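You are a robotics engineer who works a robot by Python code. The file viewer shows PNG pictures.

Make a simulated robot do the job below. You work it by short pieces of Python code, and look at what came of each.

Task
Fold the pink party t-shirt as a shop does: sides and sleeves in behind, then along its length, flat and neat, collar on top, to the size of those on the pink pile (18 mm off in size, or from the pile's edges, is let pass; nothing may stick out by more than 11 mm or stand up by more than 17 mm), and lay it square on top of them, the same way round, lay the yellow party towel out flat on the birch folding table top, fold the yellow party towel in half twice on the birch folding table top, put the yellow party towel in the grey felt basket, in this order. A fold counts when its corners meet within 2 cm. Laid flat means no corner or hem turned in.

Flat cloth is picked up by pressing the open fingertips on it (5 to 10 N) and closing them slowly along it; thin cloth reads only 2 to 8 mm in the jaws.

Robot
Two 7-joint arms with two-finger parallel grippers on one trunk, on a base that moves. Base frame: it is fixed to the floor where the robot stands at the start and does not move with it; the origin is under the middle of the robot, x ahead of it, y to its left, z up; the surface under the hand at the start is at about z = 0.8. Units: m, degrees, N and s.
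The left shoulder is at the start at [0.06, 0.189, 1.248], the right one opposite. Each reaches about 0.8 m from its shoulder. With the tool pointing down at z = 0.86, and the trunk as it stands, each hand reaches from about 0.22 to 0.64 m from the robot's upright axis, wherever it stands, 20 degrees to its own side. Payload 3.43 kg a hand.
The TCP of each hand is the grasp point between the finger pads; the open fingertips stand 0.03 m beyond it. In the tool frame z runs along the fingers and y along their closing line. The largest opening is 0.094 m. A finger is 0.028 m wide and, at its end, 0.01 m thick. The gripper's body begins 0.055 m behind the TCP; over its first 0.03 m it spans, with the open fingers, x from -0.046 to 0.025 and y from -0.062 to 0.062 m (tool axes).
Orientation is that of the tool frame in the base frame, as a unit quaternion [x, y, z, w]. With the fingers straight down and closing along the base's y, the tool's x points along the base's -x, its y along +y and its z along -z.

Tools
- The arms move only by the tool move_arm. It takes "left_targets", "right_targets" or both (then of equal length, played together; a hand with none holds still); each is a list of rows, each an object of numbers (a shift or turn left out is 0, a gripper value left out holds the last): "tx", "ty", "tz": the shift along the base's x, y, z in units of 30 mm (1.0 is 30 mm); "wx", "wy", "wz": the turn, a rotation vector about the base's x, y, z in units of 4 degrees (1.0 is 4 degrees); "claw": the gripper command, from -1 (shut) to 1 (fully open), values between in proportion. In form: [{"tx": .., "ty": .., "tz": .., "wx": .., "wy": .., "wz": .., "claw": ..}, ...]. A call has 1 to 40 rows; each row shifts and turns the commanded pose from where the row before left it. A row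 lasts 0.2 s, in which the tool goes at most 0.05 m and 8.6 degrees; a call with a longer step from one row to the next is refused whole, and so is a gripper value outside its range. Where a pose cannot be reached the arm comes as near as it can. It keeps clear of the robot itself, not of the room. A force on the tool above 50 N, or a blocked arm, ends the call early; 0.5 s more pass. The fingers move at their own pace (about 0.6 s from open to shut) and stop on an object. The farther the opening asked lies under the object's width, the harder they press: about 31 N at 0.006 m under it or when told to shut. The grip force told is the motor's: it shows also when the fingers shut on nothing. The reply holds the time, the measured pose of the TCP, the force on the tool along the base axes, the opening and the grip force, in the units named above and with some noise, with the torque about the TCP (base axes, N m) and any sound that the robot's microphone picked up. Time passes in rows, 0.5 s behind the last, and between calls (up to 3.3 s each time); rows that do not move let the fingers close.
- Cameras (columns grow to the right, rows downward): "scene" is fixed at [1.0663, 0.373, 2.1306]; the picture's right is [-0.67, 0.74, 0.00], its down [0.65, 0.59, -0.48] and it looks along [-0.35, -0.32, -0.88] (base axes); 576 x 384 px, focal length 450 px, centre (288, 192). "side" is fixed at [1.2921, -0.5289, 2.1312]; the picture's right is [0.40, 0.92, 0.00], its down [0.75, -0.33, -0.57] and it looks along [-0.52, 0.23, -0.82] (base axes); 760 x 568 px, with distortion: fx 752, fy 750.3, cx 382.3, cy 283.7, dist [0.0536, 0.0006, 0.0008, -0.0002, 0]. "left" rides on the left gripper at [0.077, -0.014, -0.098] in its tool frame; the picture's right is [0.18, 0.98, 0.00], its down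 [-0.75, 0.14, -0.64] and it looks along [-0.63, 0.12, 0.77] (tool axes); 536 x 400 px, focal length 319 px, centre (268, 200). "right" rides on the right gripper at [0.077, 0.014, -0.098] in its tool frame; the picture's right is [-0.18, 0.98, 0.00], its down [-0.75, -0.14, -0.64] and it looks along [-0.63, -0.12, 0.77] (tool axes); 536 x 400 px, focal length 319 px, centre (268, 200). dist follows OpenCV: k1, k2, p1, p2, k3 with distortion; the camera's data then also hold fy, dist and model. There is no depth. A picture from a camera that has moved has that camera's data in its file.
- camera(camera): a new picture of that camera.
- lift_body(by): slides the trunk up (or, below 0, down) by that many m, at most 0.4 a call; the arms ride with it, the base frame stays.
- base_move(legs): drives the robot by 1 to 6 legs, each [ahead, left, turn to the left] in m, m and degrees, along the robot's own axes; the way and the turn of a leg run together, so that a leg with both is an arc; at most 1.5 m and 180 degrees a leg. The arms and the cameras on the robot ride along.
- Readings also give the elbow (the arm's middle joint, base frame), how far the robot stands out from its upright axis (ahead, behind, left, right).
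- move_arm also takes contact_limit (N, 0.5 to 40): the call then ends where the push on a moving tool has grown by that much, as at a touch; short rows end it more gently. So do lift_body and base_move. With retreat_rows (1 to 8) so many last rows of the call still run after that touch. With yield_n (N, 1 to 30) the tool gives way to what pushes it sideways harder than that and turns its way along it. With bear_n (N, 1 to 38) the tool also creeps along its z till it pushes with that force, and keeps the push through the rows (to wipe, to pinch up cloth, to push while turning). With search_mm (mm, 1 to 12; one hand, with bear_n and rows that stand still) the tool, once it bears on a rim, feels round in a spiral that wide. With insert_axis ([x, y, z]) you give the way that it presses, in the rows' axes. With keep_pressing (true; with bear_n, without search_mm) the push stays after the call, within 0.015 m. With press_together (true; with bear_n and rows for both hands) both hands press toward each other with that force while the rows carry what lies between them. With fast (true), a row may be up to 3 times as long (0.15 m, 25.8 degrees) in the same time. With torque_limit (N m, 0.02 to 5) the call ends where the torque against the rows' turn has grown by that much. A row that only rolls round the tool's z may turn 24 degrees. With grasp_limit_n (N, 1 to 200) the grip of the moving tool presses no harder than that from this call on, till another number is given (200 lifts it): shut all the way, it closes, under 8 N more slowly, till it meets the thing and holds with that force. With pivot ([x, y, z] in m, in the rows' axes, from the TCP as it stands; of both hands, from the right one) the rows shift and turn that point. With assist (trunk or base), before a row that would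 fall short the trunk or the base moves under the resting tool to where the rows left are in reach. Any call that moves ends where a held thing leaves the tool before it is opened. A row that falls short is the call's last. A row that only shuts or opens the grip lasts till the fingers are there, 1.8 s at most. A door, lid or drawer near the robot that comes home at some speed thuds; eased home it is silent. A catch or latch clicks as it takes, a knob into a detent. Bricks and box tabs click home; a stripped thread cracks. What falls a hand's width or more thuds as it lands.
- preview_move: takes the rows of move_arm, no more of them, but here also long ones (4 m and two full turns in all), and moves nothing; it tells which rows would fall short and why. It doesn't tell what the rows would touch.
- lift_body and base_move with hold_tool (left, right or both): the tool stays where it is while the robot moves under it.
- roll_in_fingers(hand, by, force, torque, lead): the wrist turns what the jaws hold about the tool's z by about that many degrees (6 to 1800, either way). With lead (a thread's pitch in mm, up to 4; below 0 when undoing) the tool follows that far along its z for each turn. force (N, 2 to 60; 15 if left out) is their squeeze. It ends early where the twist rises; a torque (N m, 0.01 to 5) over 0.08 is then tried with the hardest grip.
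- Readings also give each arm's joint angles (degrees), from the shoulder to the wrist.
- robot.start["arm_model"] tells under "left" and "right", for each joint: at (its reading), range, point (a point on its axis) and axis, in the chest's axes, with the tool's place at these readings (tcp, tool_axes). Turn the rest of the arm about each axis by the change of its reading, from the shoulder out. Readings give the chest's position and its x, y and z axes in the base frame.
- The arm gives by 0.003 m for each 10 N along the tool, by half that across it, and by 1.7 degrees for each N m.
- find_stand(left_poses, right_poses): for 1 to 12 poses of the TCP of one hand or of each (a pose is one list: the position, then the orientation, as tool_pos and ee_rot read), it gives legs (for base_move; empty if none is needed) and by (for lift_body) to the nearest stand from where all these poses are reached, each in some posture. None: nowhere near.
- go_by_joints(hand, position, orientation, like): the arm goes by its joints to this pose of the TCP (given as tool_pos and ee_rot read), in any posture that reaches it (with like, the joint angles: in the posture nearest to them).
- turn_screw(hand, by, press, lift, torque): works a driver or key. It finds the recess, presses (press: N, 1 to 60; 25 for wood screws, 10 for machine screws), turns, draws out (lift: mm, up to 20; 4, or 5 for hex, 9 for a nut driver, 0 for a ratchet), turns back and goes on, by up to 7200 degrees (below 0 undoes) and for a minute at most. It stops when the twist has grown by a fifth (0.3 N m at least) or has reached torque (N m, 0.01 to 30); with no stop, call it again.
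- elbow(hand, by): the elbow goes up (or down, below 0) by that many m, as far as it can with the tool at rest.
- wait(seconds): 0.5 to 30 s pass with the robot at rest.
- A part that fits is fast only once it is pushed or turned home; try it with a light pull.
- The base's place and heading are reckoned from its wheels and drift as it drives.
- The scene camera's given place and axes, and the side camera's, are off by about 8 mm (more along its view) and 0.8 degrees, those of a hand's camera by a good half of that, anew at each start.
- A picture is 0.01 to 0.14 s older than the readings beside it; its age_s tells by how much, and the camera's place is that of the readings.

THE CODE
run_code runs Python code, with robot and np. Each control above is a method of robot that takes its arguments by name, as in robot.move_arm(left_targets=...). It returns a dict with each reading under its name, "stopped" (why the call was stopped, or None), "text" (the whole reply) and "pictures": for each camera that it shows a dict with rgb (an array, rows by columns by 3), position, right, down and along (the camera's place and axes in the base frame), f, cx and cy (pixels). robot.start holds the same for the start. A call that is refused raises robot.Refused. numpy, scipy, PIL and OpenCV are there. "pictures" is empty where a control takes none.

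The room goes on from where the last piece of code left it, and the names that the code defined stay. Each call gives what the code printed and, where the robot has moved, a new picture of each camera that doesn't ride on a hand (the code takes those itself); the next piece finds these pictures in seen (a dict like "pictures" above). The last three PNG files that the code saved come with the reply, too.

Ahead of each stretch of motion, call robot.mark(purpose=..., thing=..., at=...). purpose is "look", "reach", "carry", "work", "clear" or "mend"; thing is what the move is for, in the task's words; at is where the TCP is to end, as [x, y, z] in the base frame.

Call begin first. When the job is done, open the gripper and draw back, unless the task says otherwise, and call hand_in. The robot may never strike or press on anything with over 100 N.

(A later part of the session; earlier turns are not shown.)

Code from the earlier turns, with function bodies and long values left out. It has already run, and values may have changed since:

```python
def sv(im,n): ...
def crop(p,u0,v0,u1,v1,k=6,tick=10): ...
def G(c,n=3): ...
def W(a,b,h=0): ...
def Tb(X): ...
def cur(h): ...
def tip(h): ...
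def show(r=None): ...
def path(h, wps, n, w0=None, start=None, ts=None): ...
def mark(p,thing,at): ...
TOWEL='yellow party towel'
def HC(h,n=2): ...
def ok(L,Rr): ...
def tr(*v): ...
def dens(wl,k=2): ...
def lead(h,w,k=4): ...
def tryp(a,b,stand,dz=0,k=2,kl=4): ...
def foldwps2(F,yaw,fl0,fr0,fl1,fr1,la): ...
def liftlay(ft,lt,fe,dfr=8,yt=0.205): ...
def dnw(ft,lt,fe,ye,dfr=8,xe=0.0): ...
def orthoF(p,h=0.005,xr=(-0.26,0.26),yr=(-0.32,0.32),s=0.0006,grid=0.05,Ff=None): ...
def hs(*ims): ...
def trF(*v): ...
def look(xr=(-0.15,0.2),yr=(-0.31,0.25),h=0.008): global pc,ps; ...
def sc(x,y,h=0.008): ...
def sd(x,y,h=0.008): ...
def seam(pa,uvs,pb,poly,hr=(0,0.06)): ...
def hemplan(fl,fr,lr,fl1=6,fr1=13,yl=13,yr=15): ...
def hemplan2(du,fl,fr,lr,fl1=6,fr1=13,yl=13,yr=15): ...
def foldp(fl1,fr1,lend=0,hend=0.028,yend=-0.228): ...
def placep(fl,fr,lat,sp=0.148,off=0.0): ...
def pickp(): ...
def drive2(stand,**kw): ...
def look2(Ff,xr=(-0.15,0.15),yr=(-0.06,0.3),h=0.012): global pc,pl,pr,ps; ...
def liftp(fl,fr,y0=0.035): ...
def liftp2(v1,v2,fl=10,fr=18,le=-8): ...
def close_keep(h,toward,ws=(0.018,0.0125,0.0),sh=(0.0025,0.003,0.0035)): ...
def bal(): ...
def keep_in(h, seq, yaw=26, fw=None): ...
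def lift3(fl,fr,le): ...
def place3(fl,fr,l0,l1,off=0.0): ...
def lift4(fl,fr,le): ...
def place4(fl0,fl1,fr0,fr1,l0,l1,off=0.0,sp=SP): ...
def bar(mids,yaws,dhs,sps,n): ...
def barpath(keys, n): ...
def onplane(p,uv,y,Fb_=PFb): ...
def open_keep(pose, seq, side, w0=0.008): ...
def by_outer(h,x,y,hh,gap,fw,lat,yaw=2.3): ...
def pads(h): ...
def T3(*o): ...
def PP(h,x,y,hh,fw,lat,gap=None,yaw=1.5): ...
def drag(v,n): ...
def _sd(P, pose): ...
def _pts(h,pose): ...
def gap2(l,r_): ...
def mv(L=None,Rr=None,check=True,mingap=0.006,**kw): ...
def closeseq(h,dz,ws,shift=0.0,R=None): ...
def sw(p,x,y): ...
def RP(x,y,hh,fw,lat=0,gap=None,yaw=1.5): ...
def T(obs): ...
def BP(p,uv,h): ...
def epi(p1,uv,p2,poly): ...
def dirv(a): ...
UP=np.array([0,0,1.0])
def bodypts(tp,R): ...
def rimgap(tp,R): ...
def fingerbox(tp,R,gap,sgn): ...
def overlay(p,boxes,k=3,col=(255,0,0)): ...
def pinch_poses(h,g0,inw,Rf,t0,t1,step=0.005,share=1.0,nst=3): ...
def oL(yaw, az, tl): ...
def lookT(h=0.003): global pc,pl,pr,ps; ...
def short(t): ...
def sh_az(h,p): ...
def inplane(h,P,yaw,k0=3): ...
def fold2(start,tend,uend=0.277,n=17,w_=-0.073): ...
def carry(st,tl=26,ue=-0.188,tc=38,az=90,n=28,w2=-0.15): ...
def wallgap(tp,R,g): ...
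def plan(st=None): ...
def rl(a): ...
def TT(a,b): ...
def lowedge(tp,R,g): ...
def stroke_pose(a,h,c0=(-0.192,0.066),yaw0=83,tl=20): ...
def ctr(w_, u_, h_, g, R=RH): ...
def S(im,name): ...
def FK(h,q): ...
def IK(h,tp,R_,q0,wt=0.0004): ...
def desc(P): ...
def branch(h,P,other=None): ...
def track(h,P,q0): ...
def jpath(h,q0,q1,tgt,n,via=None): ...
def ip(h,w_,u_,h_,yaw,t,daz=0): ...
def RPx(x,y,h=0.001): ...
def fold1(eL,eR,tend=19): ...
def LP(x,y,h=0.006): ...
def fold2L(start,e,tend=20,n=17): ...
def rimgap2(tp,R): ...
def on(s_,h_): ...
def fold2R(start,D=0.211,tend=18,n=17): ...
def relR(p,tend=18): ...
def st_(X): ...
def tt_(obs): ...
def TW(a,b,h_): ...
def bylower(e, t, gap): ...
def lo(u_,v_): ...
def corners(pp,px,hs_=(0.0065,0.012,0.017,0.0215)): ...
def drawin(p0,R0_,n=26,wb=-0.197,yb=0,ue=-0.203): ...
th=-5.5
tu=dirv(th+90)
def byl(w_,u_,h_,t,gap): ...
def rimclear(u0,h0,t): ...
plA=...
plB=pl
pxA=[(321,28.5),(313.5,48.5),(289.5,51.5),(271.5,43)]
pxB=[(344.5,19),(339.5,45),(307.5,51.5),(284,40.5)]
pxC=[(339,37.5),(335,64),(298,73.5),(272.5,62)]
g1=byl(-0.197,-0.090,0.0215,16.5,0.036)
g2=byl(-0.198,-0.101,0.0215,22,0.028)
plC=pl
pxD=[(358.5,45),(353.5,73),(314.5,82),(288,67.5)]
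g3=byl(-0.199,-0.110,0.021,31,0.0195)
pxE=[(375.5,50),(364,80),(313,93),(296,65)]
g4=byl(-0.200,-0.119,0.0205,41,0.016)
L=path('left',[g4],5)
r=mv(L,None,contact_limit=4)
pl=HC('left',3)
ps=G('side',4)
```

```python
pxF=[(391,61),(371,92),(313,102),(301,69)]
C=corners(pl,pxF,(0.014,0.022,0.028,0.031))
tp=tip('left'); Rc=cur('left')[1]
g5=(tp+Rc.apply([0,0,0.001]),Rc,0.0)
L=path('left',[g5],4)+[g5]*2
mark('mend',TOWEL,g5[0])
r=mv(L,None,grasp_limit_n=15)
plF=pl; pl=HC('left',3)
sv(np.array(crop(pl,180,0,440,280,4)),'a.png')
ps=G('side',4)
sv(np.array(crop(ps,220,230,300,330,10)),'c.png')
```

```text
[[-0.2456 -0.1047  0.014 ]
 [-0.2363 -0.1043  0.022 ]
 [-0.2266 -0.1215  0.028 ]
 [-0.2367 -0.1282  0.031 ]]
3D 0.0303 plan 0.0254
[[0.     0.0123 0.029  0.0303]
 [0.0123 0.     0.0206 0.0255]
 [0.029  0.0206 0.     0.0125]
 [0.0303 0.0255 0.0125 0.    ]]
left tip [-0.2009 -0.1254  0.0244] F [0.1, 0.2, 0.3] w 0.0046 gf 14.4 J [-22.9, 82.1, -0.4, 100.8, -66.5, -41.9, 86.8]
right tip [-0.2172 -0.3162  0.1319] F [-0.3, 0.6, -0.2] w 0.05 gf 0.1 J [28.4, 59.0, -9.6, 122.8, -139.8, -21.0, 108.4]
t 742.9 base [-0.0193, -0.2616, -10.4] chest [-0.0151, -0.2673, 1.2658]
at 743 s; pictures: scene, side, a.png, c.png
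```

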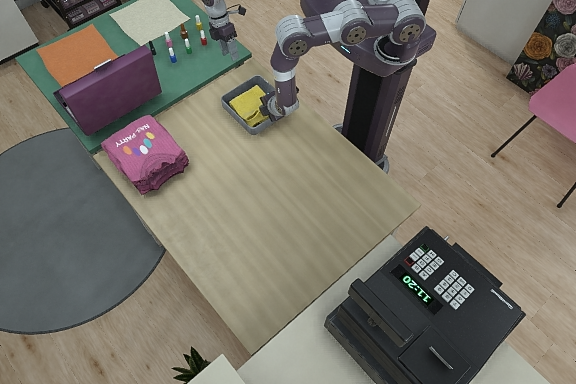

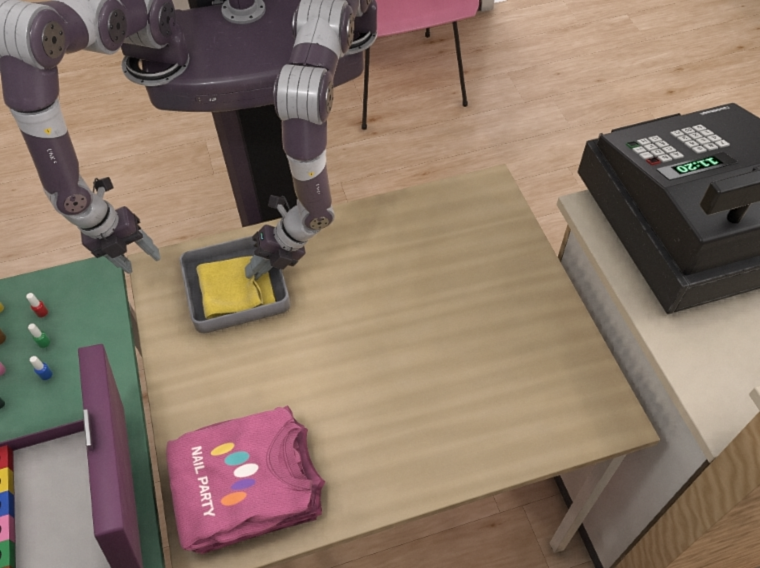

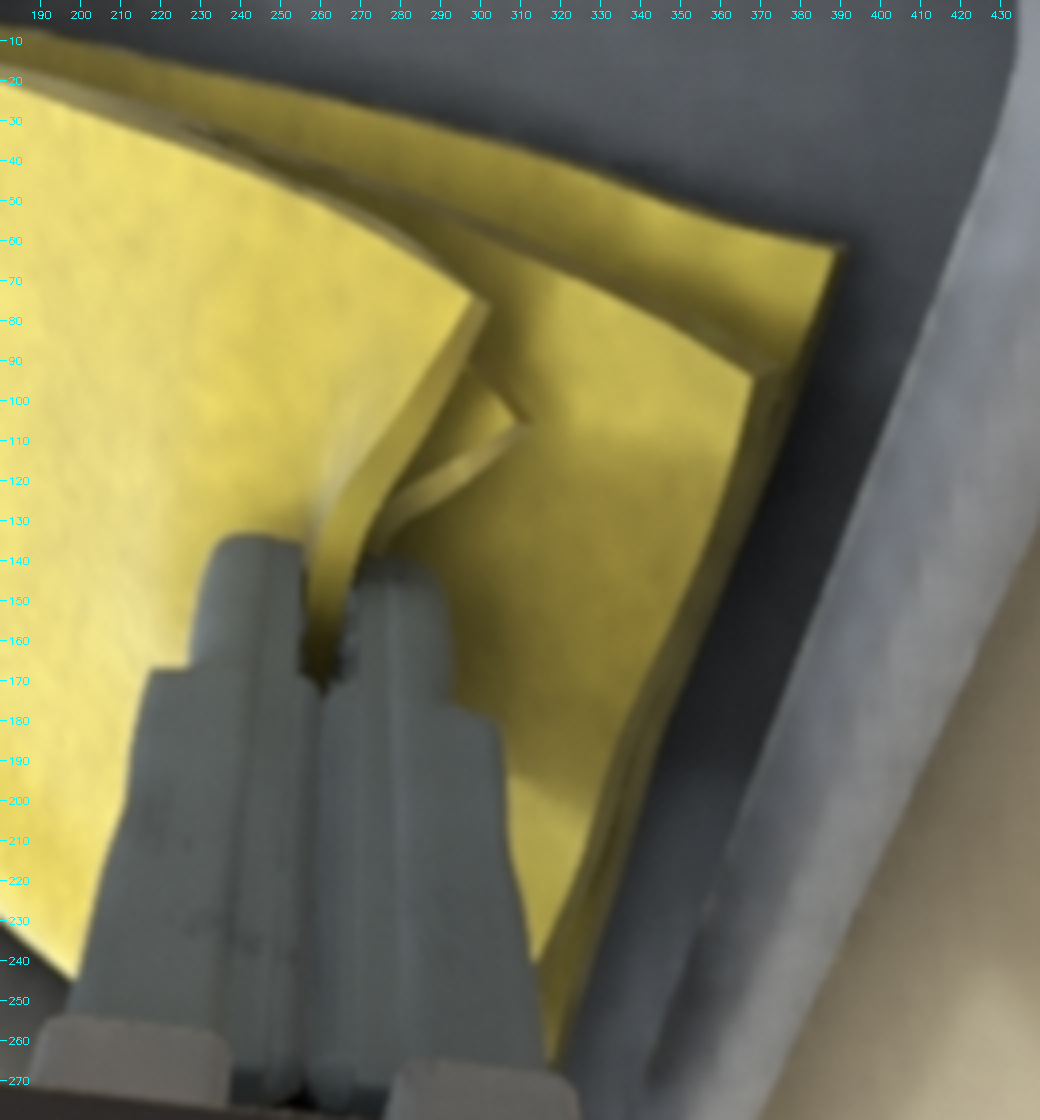

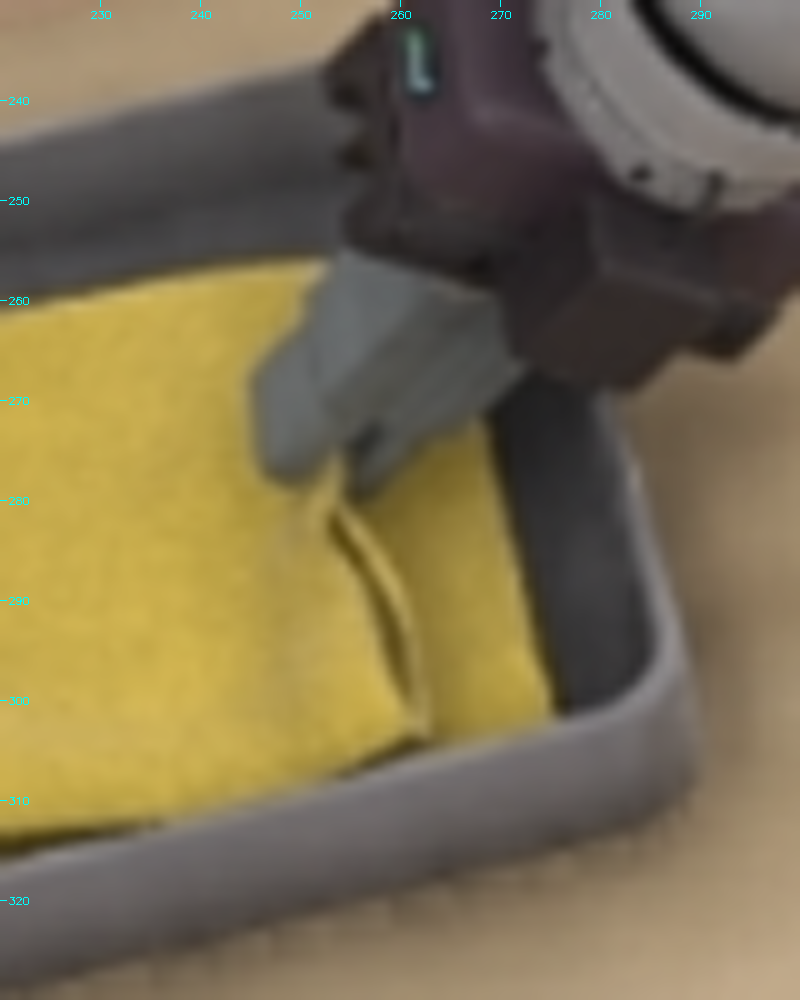

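```python
tp=tip('left'); Rc=cur('left')[1]
g6=(tp+0.010*tu+0.022*UP,oL(th,th-90,45),None)
print(np.round(Tb(g6[0]),4),rimclear(Tb(g6[0])[1]+0.002,Tb(g6[0])[2]-0.002,45))
L=path('left',[g6],5)
mark('mend',TOWEL,g6[0])
r=mv(L,None)
plG=pl; pl=HC('left',3)
sv(np.array(crop(pl,180,0,440,280,4)),'a.png')
ps=G('side',4)
sv(np.array(crop(ps,200,230,300,330,10)),'c.png')
```

```text
[-0.1999 -0.1154  0.0464] 0.0193
left tip [-0.2006 -0.1152  0.0468] F [-0.1, -0.4, -0.3] w 0.0046 gf 14.5 J [-19.4, 79.4, 0.9, 104.1, -67.7, -46.7, 83.9]
right tip [-0.2172 -0.3162  0.1319] F [-0.7, 0.8, -0.4] w 0.05 gf 0.1 J [28.4, 59.0, -9.6, 122.8, -139.8, -21.1, 108.4]
t 744.3 base [-0.0193, -0.2616, -10.4] chest [-0.0151, -0.2673, 1.2658]
at 744 s; pictures: scene, side, a.png, c.png
```

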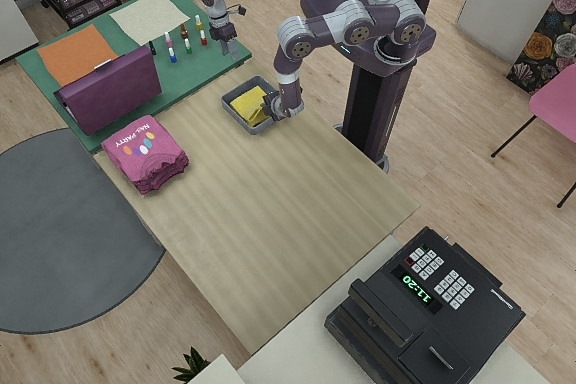

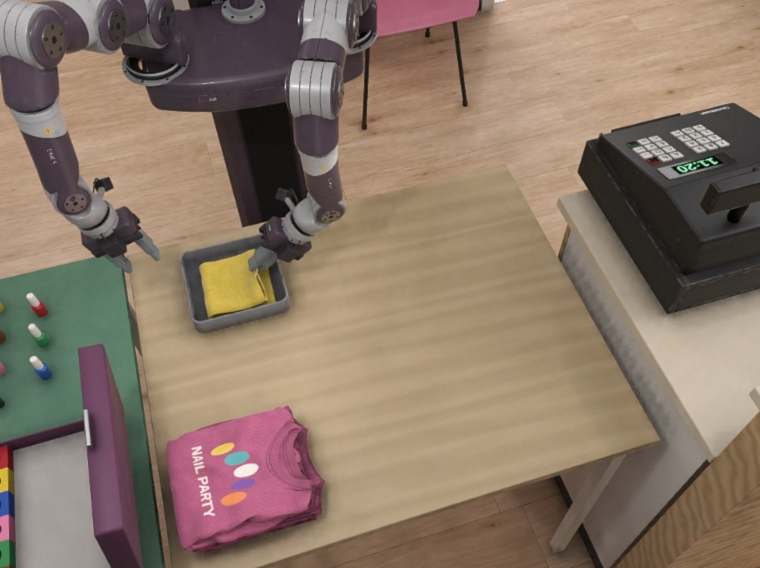

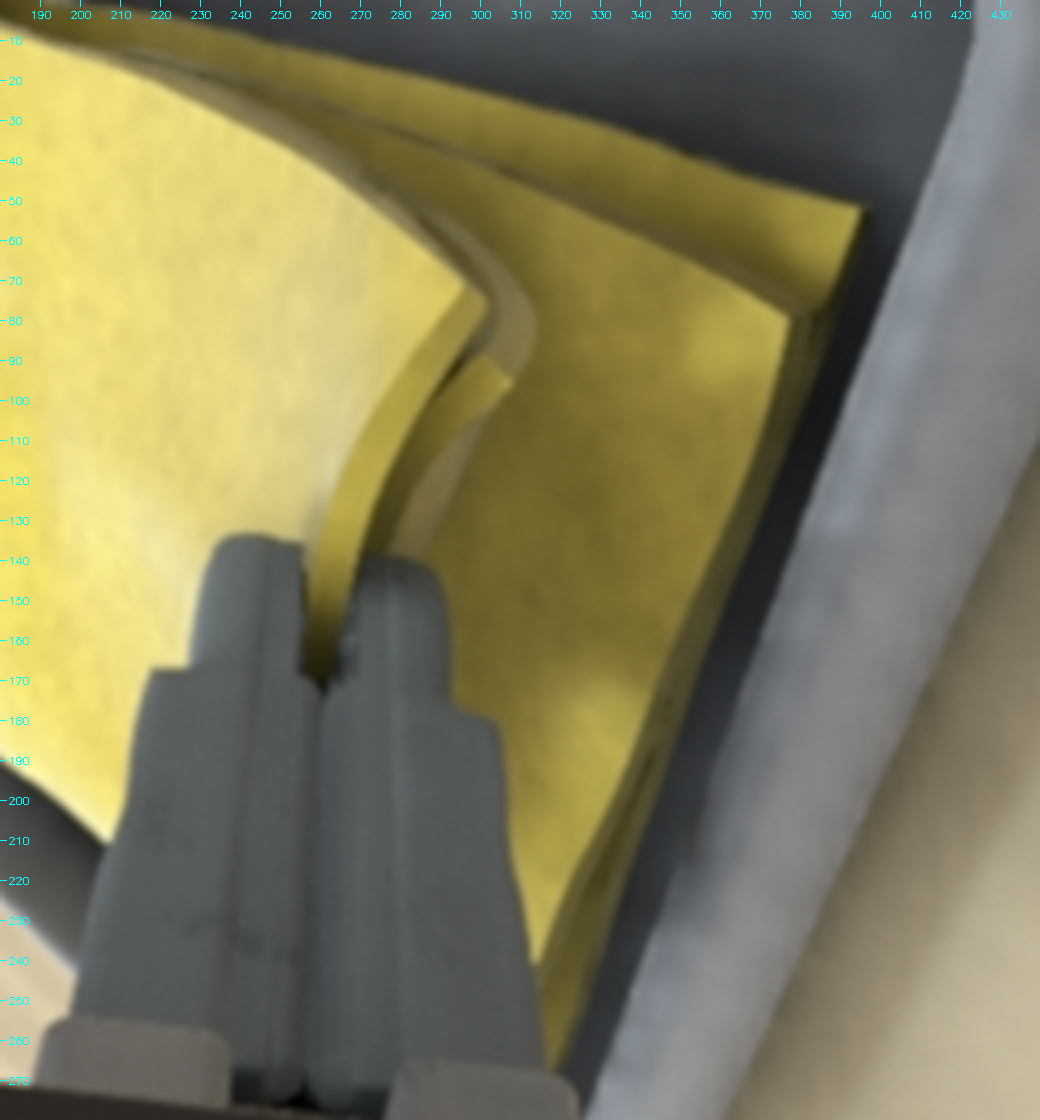

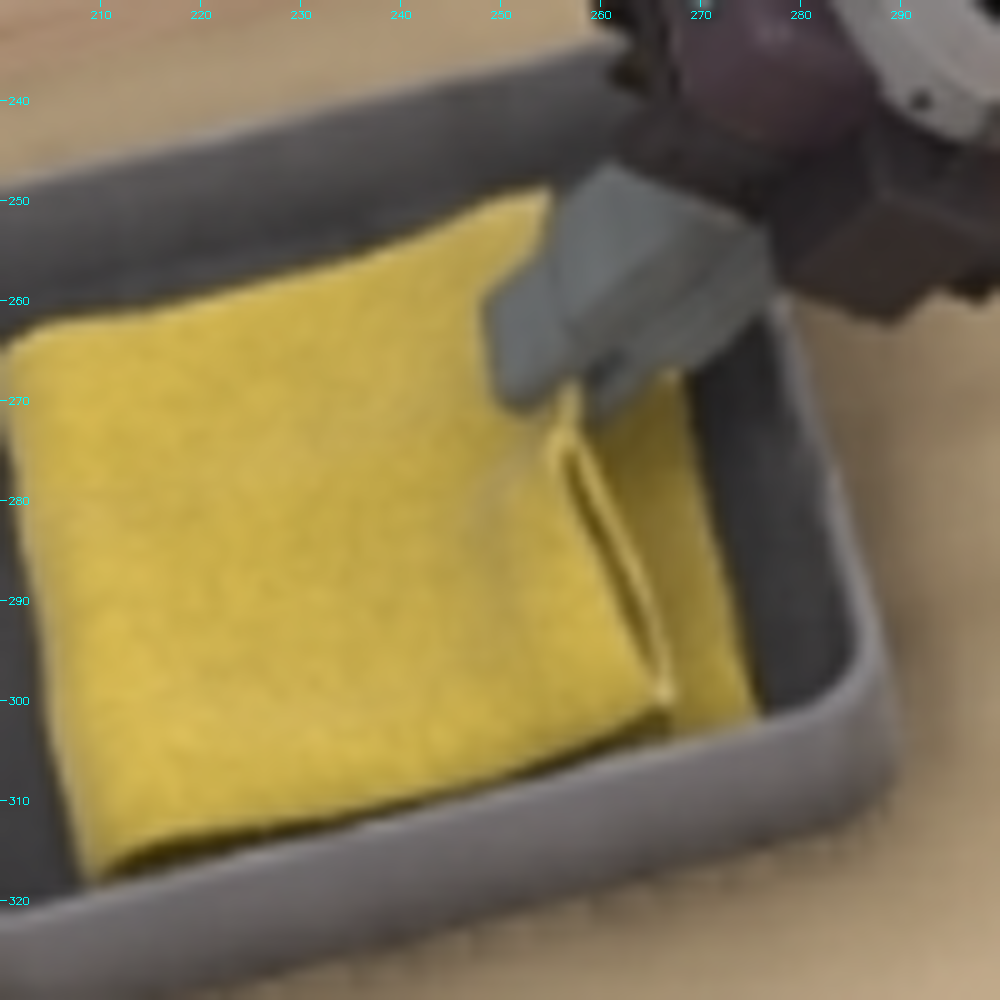

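```python
C=corners(pl,[(397,52),(380,78)],(0.014,0.022))
tp=tip('left'); Rc=cur('left')[1]
g7=(W(-0.203,-0.103,0.042),oL(th,th-90,42),None)
print(rimclear(-0.101,0.040,42))
L=path('left',[g7],5)
mark('mend',TOWEL,g7[0])
r=mv(L,None)
plH=pl; pl=HC('left',3)
sv(np.array(crop(pl,180,0,440,280,4)),'a.png')
ps=G('side',4)
sv(np.array(crop(ps,190,230,300,330,9)),'c.png')
pc=G('scene',4)
sv(np.array(crop(pc,215,68,297,140,12)),'b.png')
```

```text
[[-0.2459 -0.103   0.014 ]
 [-0.2371 -0.1019  0.022 ]]
3D 0.0119 plan 0.0089
[[0.     0.0119]
 [0.0119 0.    ]]
0.0091
left tip [-0.2025 -0.1029  0.0419] F [0.1, -0.2, 0.0] w 0.0046 gf 14.2 J [-19.1, 78.5, 1.3, 105.3, -67.1, -44.0, 82.8]
right tip [-0.2172 -0.3163  0.1319] F [-0.5, 0.5, -0.3] w 0.05 gf 0.0 J [28.4, 59.0, -9.6, 122.8, -139.8, -21.1, 108.4]
t 745.6 base [-0.0193, -0.2616, -10.4] chest [-0.0151, -0.2673, 1.2658]
at 746 s; pictures: scene, side, a.png, c.png, b.png
```

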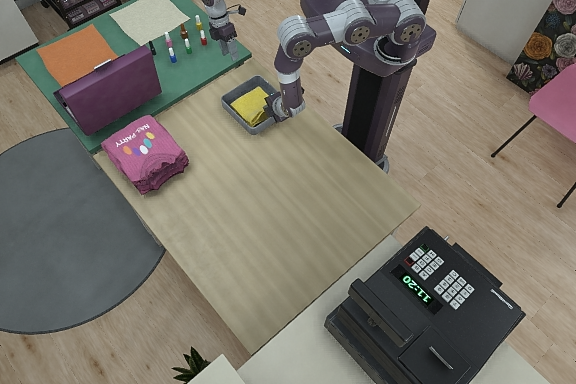

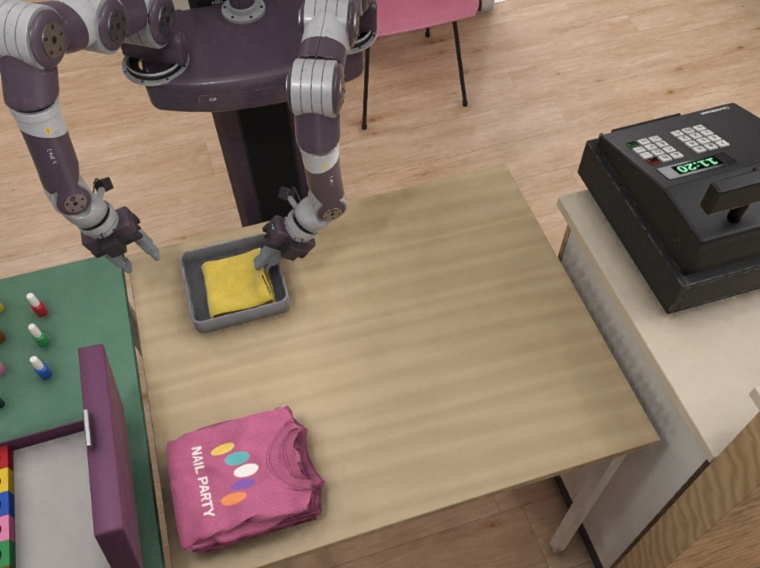

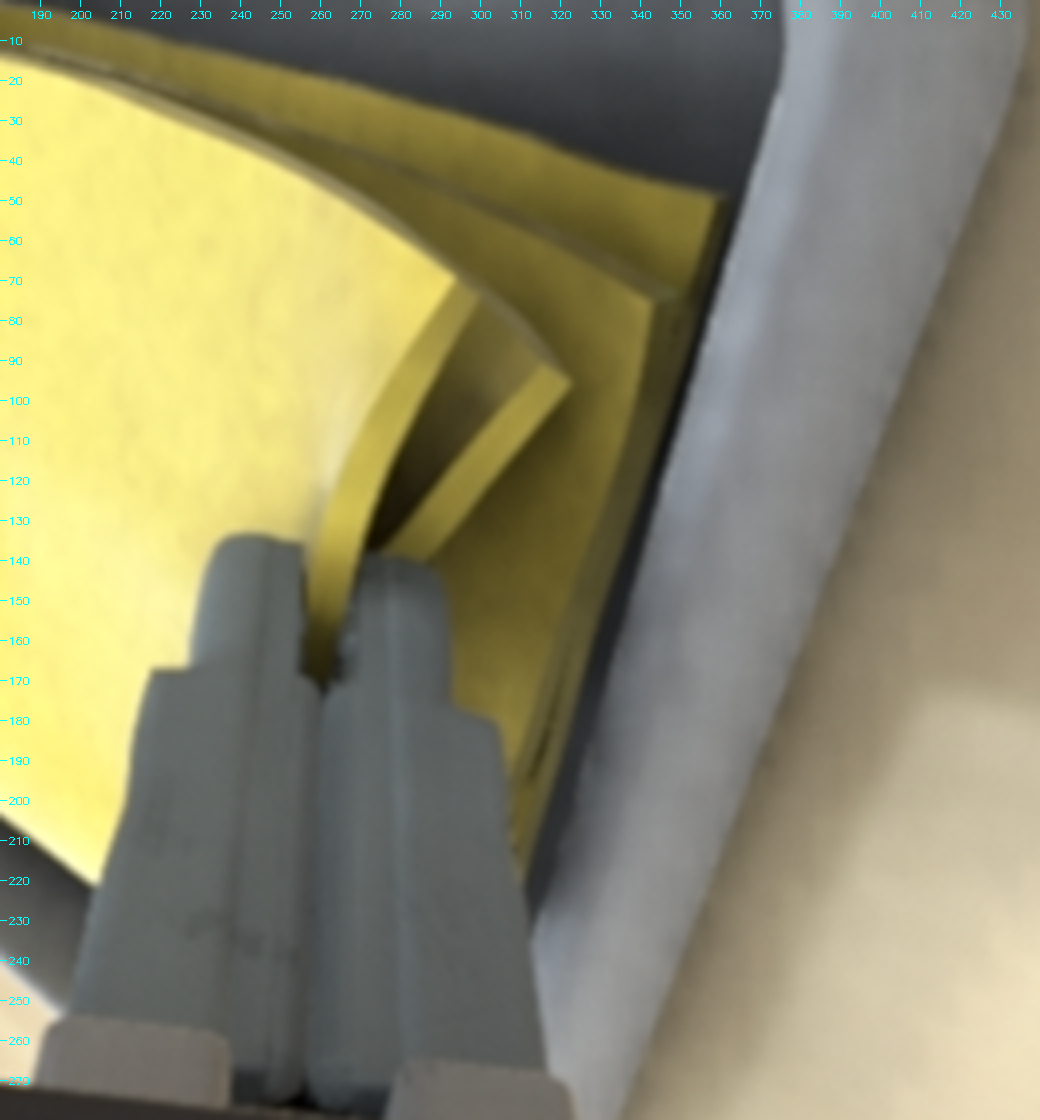

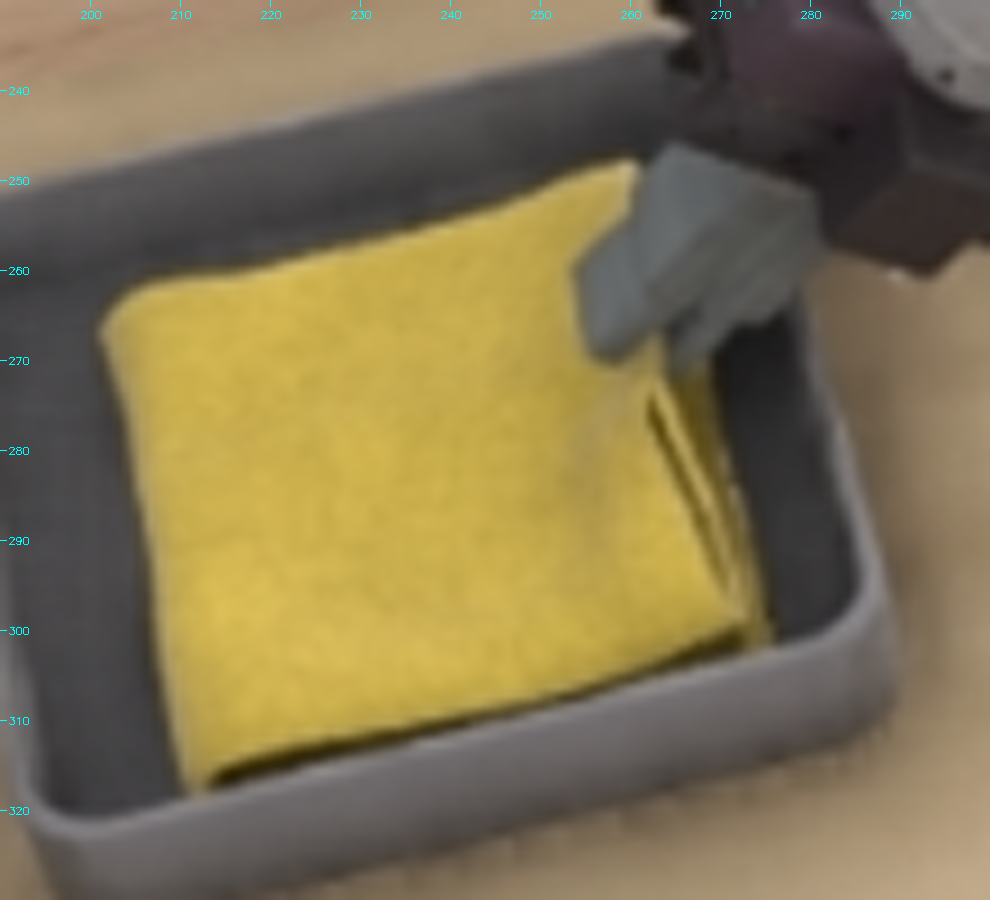

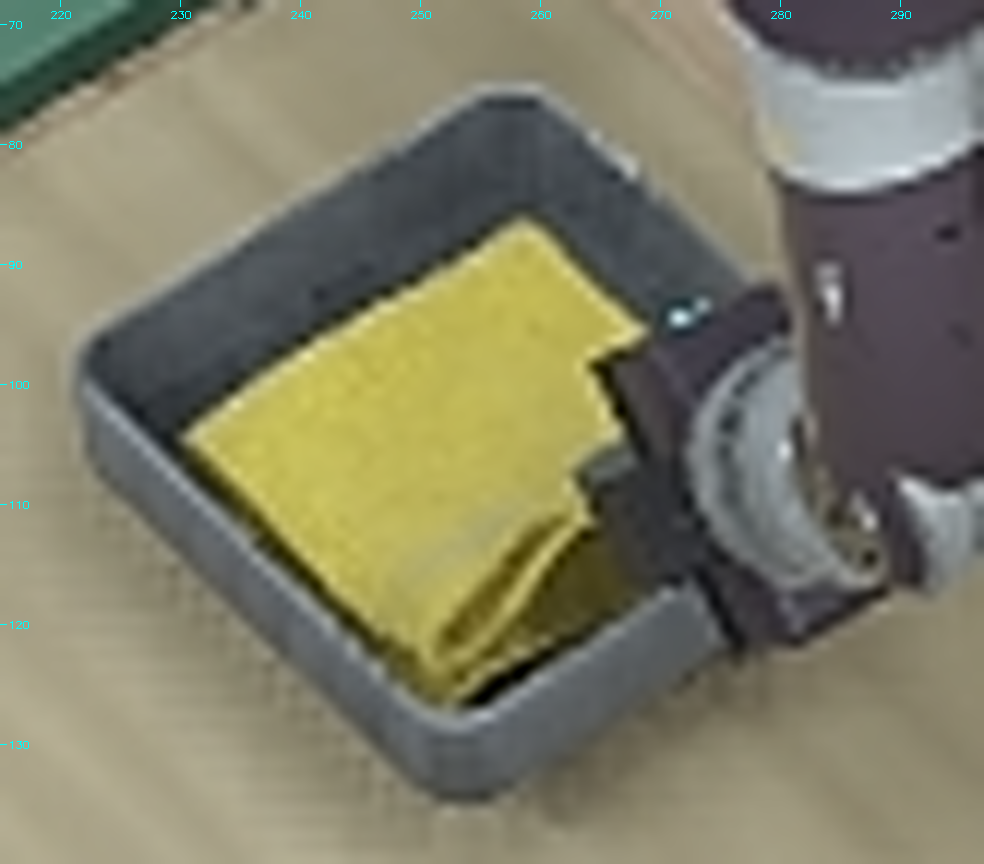

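```python
C=corners(pl,[(361,49),(346,74)],(0.014,0.022))
print('c1,c2',BP(pl,lo(361,49),0.014),BP(pl,lo(346,74),0.022))
print('c4',T([(pl,lo(295,71)),(ps,(260.5,247.8))]))
for h_ in (0.03,0.035,0.04,0.045,0.05,0.055): print(h_,'c4',BP(pl,lo(295,71),h_),'c3',BP(pl,lo(319,93),h_),'side c4',BP(ps,(260.5,247.8),h_))
Rc=cur('left')[1]
im=overlay(ps,[fingerbox(tip('left'),Rc,0.0046,s) for s in (1,-1)],k=10)
sv(im[2300:3100,2200:3000],'a.png')
print('far top',BP(ps,(272,298.5),0.035),'far low',BP(ps,(275.5,301),0.02))
```

```text
[[-0.2462 -0.1026  0.014 ]
 [-0.2376 -0.1014  0.022 ]]
3D 0.0118 plan 0.0087
[[0.     0.0118]
 [0.0118 0.    ]]
c1,c2 [-0.2549 -0.0785  0.014 ] [-0.2462 -0.0782  0.022 ]
c4 (array([-0.2492, -0.0867,  0.0475]), [0.0016, 0.0016])
0.03 c4 [-0.2432 -0.0975  0.03  ] c3 [-0.2381 -0.0839  0.03  ] side c4 [-0.2644 -0.0876  0.03  ]
0.035 c4 [-0.2447 -0.094   0.035 ] c3 [-0.2399 -0.0809  0.035 ] side c4 [-0.2604 -0.0877  0.035 ]
0.04 c4 [-0.2463 -0.0904  0.04  ] c3 [-0.2416 -0.078   0.04  ] side c4 [-0.2564 -0.0878  0.04  ]
0.045 c4 [-0.2478 -0.0868  0.045 ] c3 [-0.2434 -0.075   0.045 ] side c4 [-0.2524 -0.0879  0.045 ]
0.05 c4 [-0.2494 -0.0833  0.05  ] c3 [-0.2452 -0.072   0.05  ] side c4 [-0.2485 -0.088   0.05  ]
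0.055 c4 [-0.2509 -0.0797  0.055 ] c3 [-0.2469 -0.0691  0.055 ] side c4 [-0.2445 -0.0881  0.055 ]
far top [-0.1238 -0.0924  0.035 ] far low [-0.1258 -0.0865  0.02  ]
at 746 s; pictures: a.png
```

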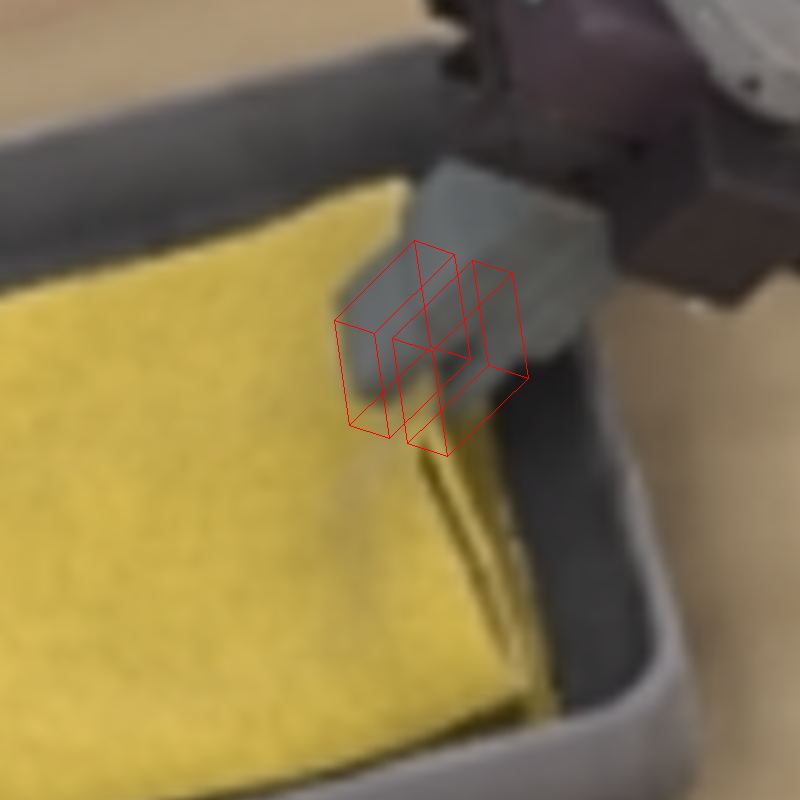

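```python
g8=(W(-0.2095,-0.1005,0.040),oL(th,th-90,39),None)
g9=(W(-0.2105,-0.0995,0.029),oL(th,th-90,30),None)
print(rimclear(-0.0985,0.038,39),rimclear(-0.0975,0.028,30))
L=path('left',[g8,g9],8)
print(short(ok(L,None)[1]))
mark('mend',TOWEL,g9[0])
r=mv(L,None,contact_limit=5)
plI=pl; pl=HC('left',3)
sv(np.array(crop(pl,180,0,440,280,4)),'a.png')
ps=G('side',4)
sv(np.array(crop(ps,190,230,300,330,9)),'c.png')
pc=G('scene',4)
sv(np.array(crop(pc,215,68,297,140,12)),'b.png')
```

```text
0.0076 0.0062
every row is in reach
left tip [-0.211  -0.1003  0.0291] F [0.3, 0.4, 0.1] w 0.0045 gf 14.7 J [-25.7, 75.7, 1.3, 106.6, -60.4, -31.7, 83.5]
right tip [-0.2173 -0.3163  0.1319] F [-0.4, 0.6, -0.2] w 0.05 gf 0.1 J [28.3, 59.0, -9.6, 122.8, -139.8, -21.0, 108.4]
t 747.5 base [-0.0193, -0.2616, -10.4] chest [-0.0152, -0.2675, 1.2658]
at 748 s; pictures: scene, side, a.png, c.png, b.png
```

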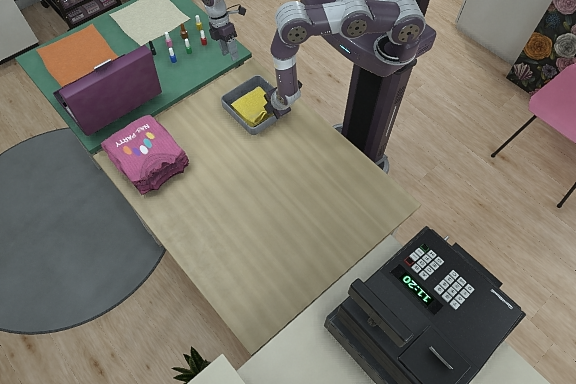

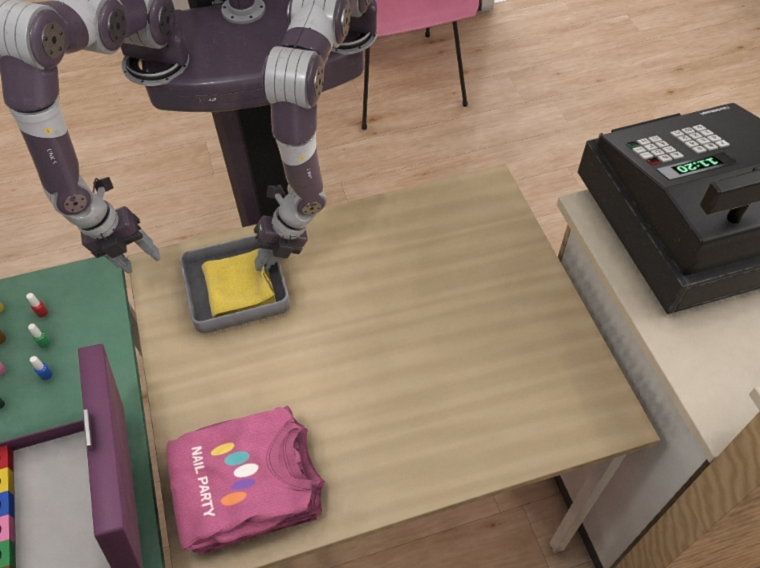

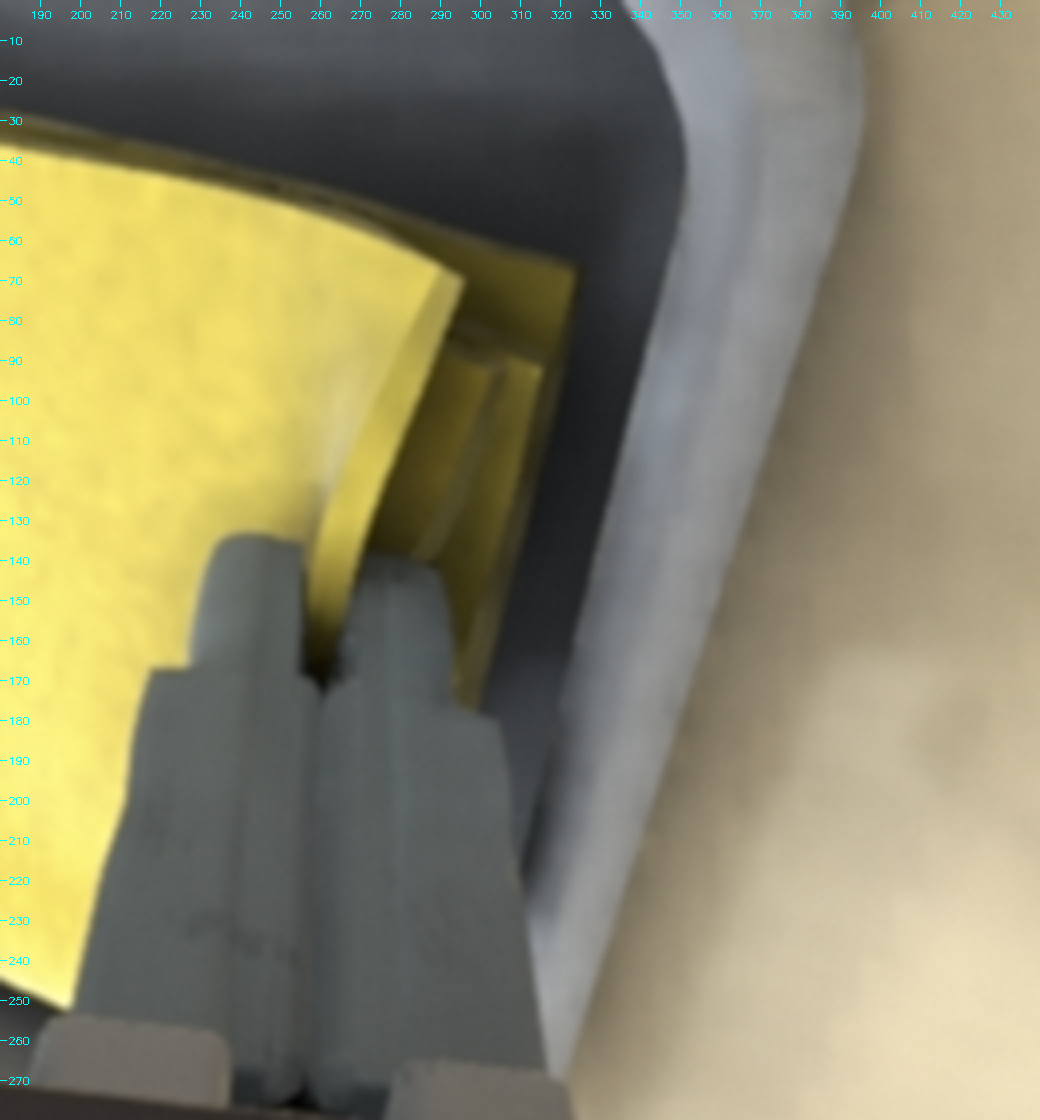

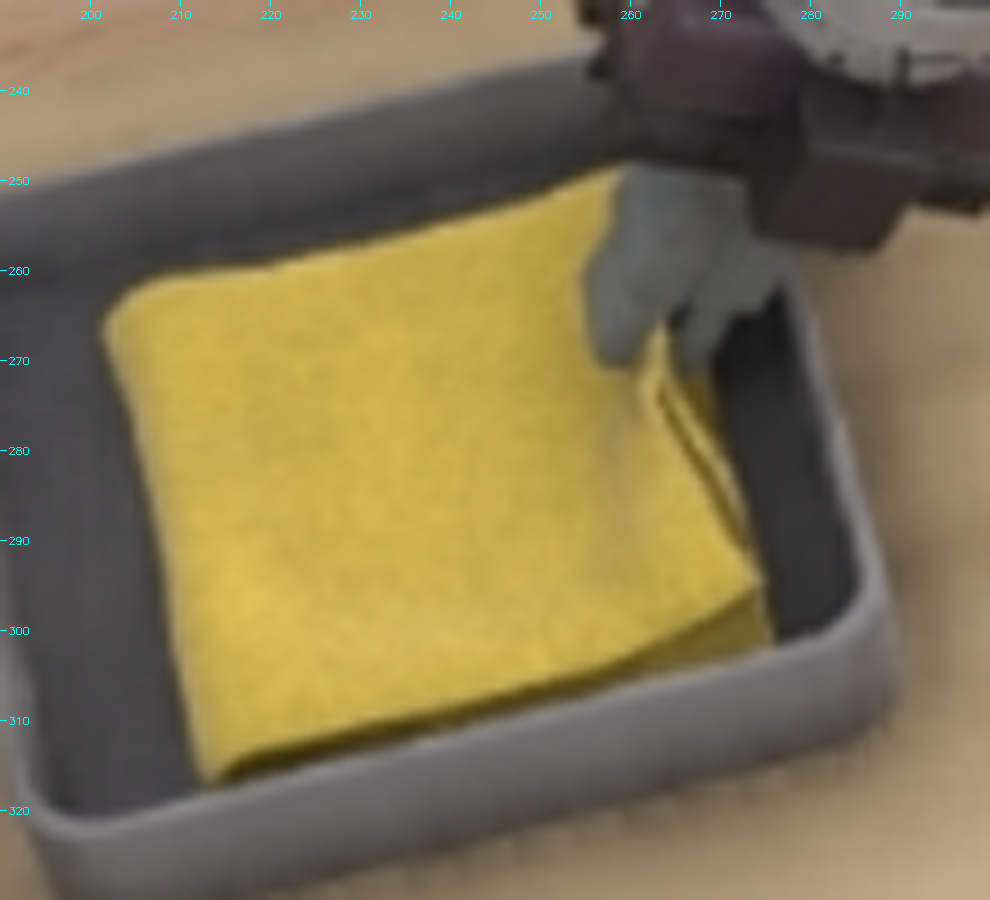

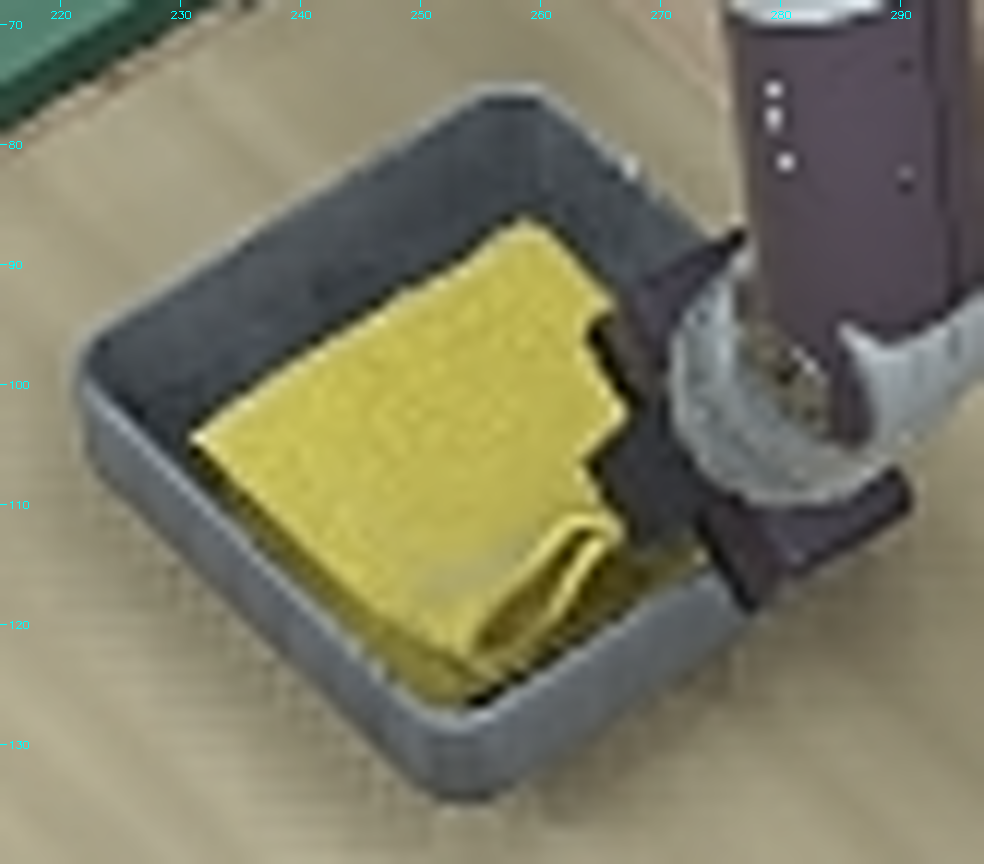

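```python
px=[(324.5,66),(315,91),(305,90),(293,68)]
for q,h_ in zip(px,(0.014,0.022,0.027,0.036)): print(BP(pl,lo(*q),h_))
print('far top',T([(ps,(274.3,294.3)),(pc,(254.8,122.6))]))
for h_ in (0.015,0.02,0.025,0.03,0.035): print(h_,'top',BP(ps,(274.3,294.3),h_),BP(pc,(254.8,122.6),h_),'low',BP(pc,(253.5,126.6),h_))
# far ends in the earlier hand picture (before the pinch)
sv(np.array(crop(plC,160,180,340,300,6)),'a.png')
sv(np.array(crop(plB,160,160,340,280,6)),'b.png')
sv(pl['rgb'],'c.png')
```

```text
[-0.2551 -0.0809  0.014 ]
[-0.247 -0.08   0.022]
[-0.248  -0.0824  0.027 ]
[-0.2575 -0.0849  0.036 ]
far top (array([-0.1346, -0.0856,  0.0323]), [0.0001, 0.0001])
0.015 top [-0.1465 -0.0852  0.015 ] [-0.1424 -0.0968  0.015 ] low [-0.1273 -0.0856  0.015 ]
0.02 top [-0.143  -0.0853  0.02  ] [-0.1402 -0.0936  0.02  ] low [-0.1251 -0.0825  0.02  ]
0.025 top [-0.1395 -0.0854  0.025 ] [-0.1379 -0.0904  0.025 ] low [-0.1229 -0.0793  0.025 ]
0.03 top [-0.136  -0.0855  0.03  ] [-0.1357 -0.0871  0.03  ] low [-0.1208 -0.0761  0.03  ]
0.035 top [-0.1326 -0.0856  0.035 ] [-0.1335 -0.0839  0.035 ] low [-0.1186 -0.0729  0.035 ]
at 748 s; pictures: a.png, b.png, c.png
```

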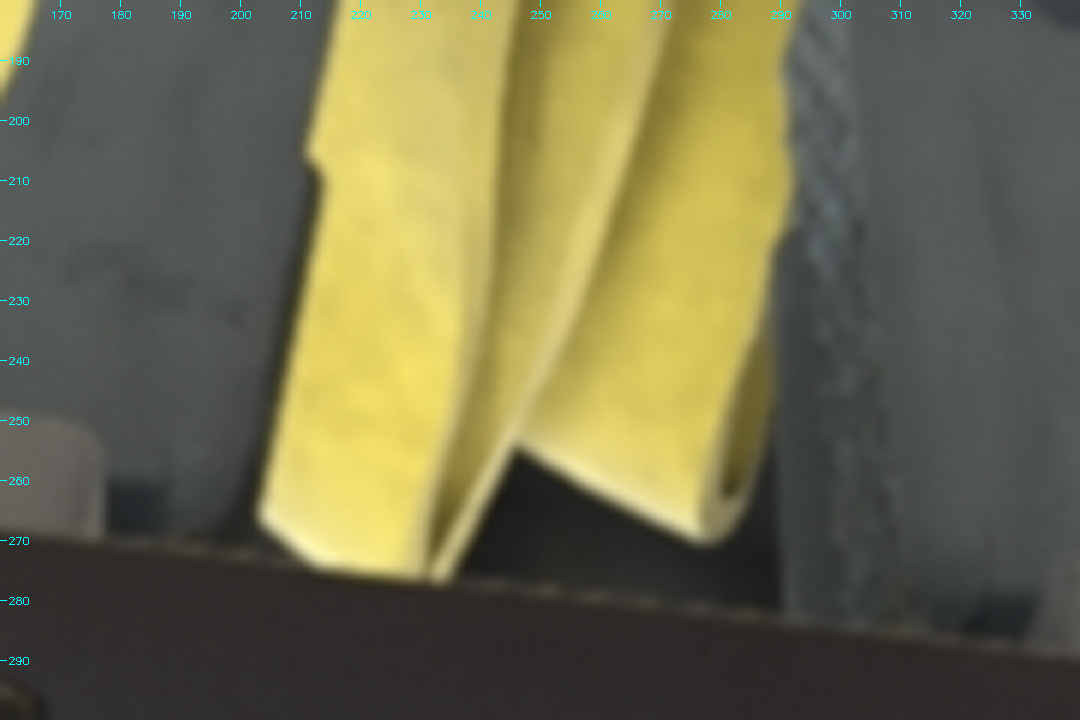

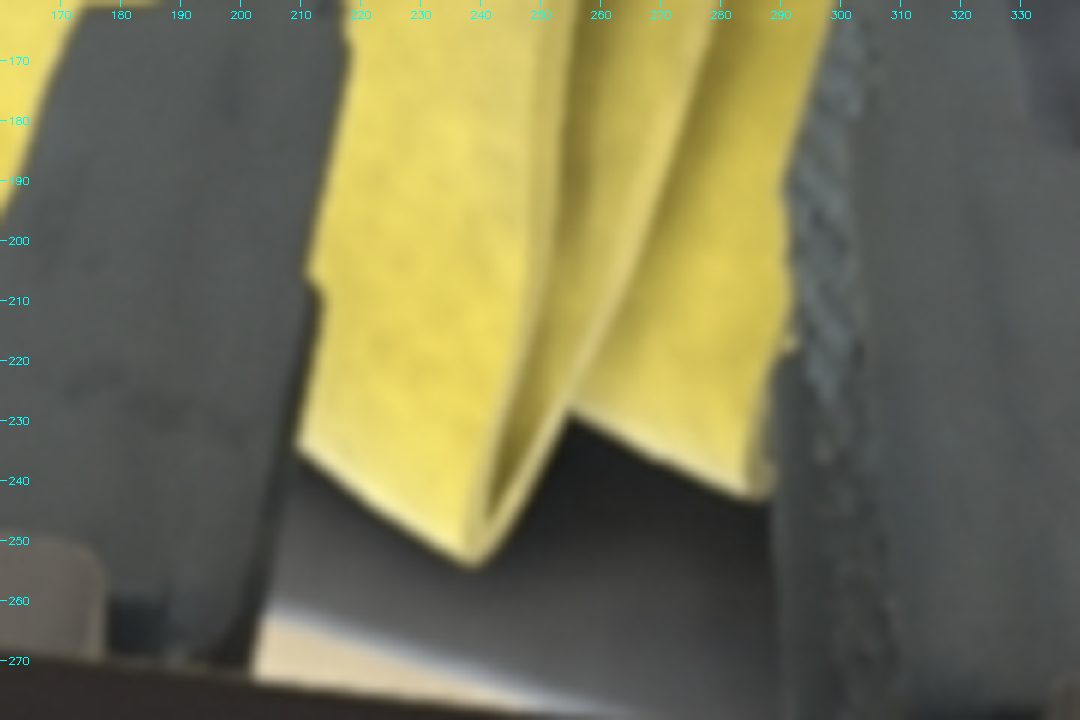

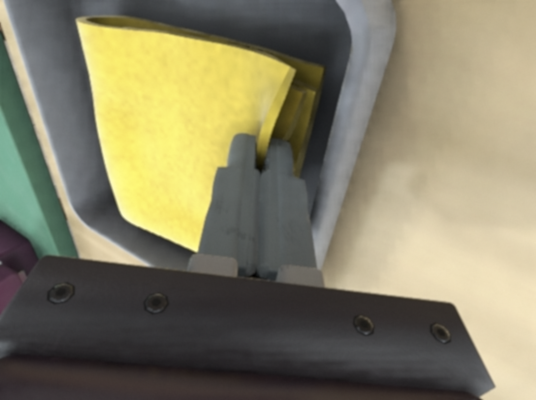

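```python
print('before: far top',BP(plB,lo(239,252),0.03),'far low',BP(plB,lo(286,241),0.018))
tp=tip('left'); Rc=cur('left')[1]
n_=-tu*np.cos(np.radians(30))+UP*np.sin(np.radians(30))
a0=(tp+0.001*n_,Rc,0.014)
a1=(tp+0.001*n_+Rc.apply([0,0,-0.016]),oL(th,th-90,28),0.015)
a2=(W(-0.208,-0.090,0.068),oL(th,th-90,18),0.03)
for g,t in ((a0,30),(a1,28),(a2,18)):
    q=Tb(g[0]); print(np.round(q,4),rimclear(q[1]+g[2]/2*np.cos(np.radians(t)),q[2]-g[2]/2*np.sin(np.radians(t)),t))
L=[(tp,Rc,0.012),a0]+path('left',[a1,a2],8,w0=0.014,start=a0)
print(short(ok(L,None)[1]))
mark('clear',TOWEL,a2[0])
r=mv(L,None)
plJ=pl; pl=HC('left',3)
sv(np.array(crop(pl,180,0,440,280,4)),'a.png')
ps=G('side',4)
sv(np.array(crop(ps,190,230,300,330,9)),'c.png')
pc=G('scene',4)
sv(np.array(crop(pc,215,68,297,140,12)),'b.png')
```

```text
before: far top [-0.0983 -0.1191  0.03  ] far low [-0.1104 -0.0884  0.018 ]
[-0.2111 -0.1012  0.0296] 0.0032
[-0.2104 -0.0932  0.0435] 0.0089
[-0.208 -0.09   0.068] 0.0088
every row is in reach
left tip [-0.2077 -0.0896  0.0682] F [-0.1, 0.0, 0.0] w 0.0302 gf 0.1 J [-30.7, 67.4, -2.5, 112.6, -67.8, -16.8, 97.6]
right tip [-0.2174 -0.3163  0.1319] F [-0.1, 0.2, -0.4] w 0.05 gf 0.2 J [28.3, 59.0, -9.6, 122.8, -139.9, -21.0, 108.4]
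t 750.3 base [-0.0193, -0.2616, -10.4] chest [-0.0155, -0.2676, 1.2658]
at 750 s; pictures: scene, side, a.png, c.png, b.png
```

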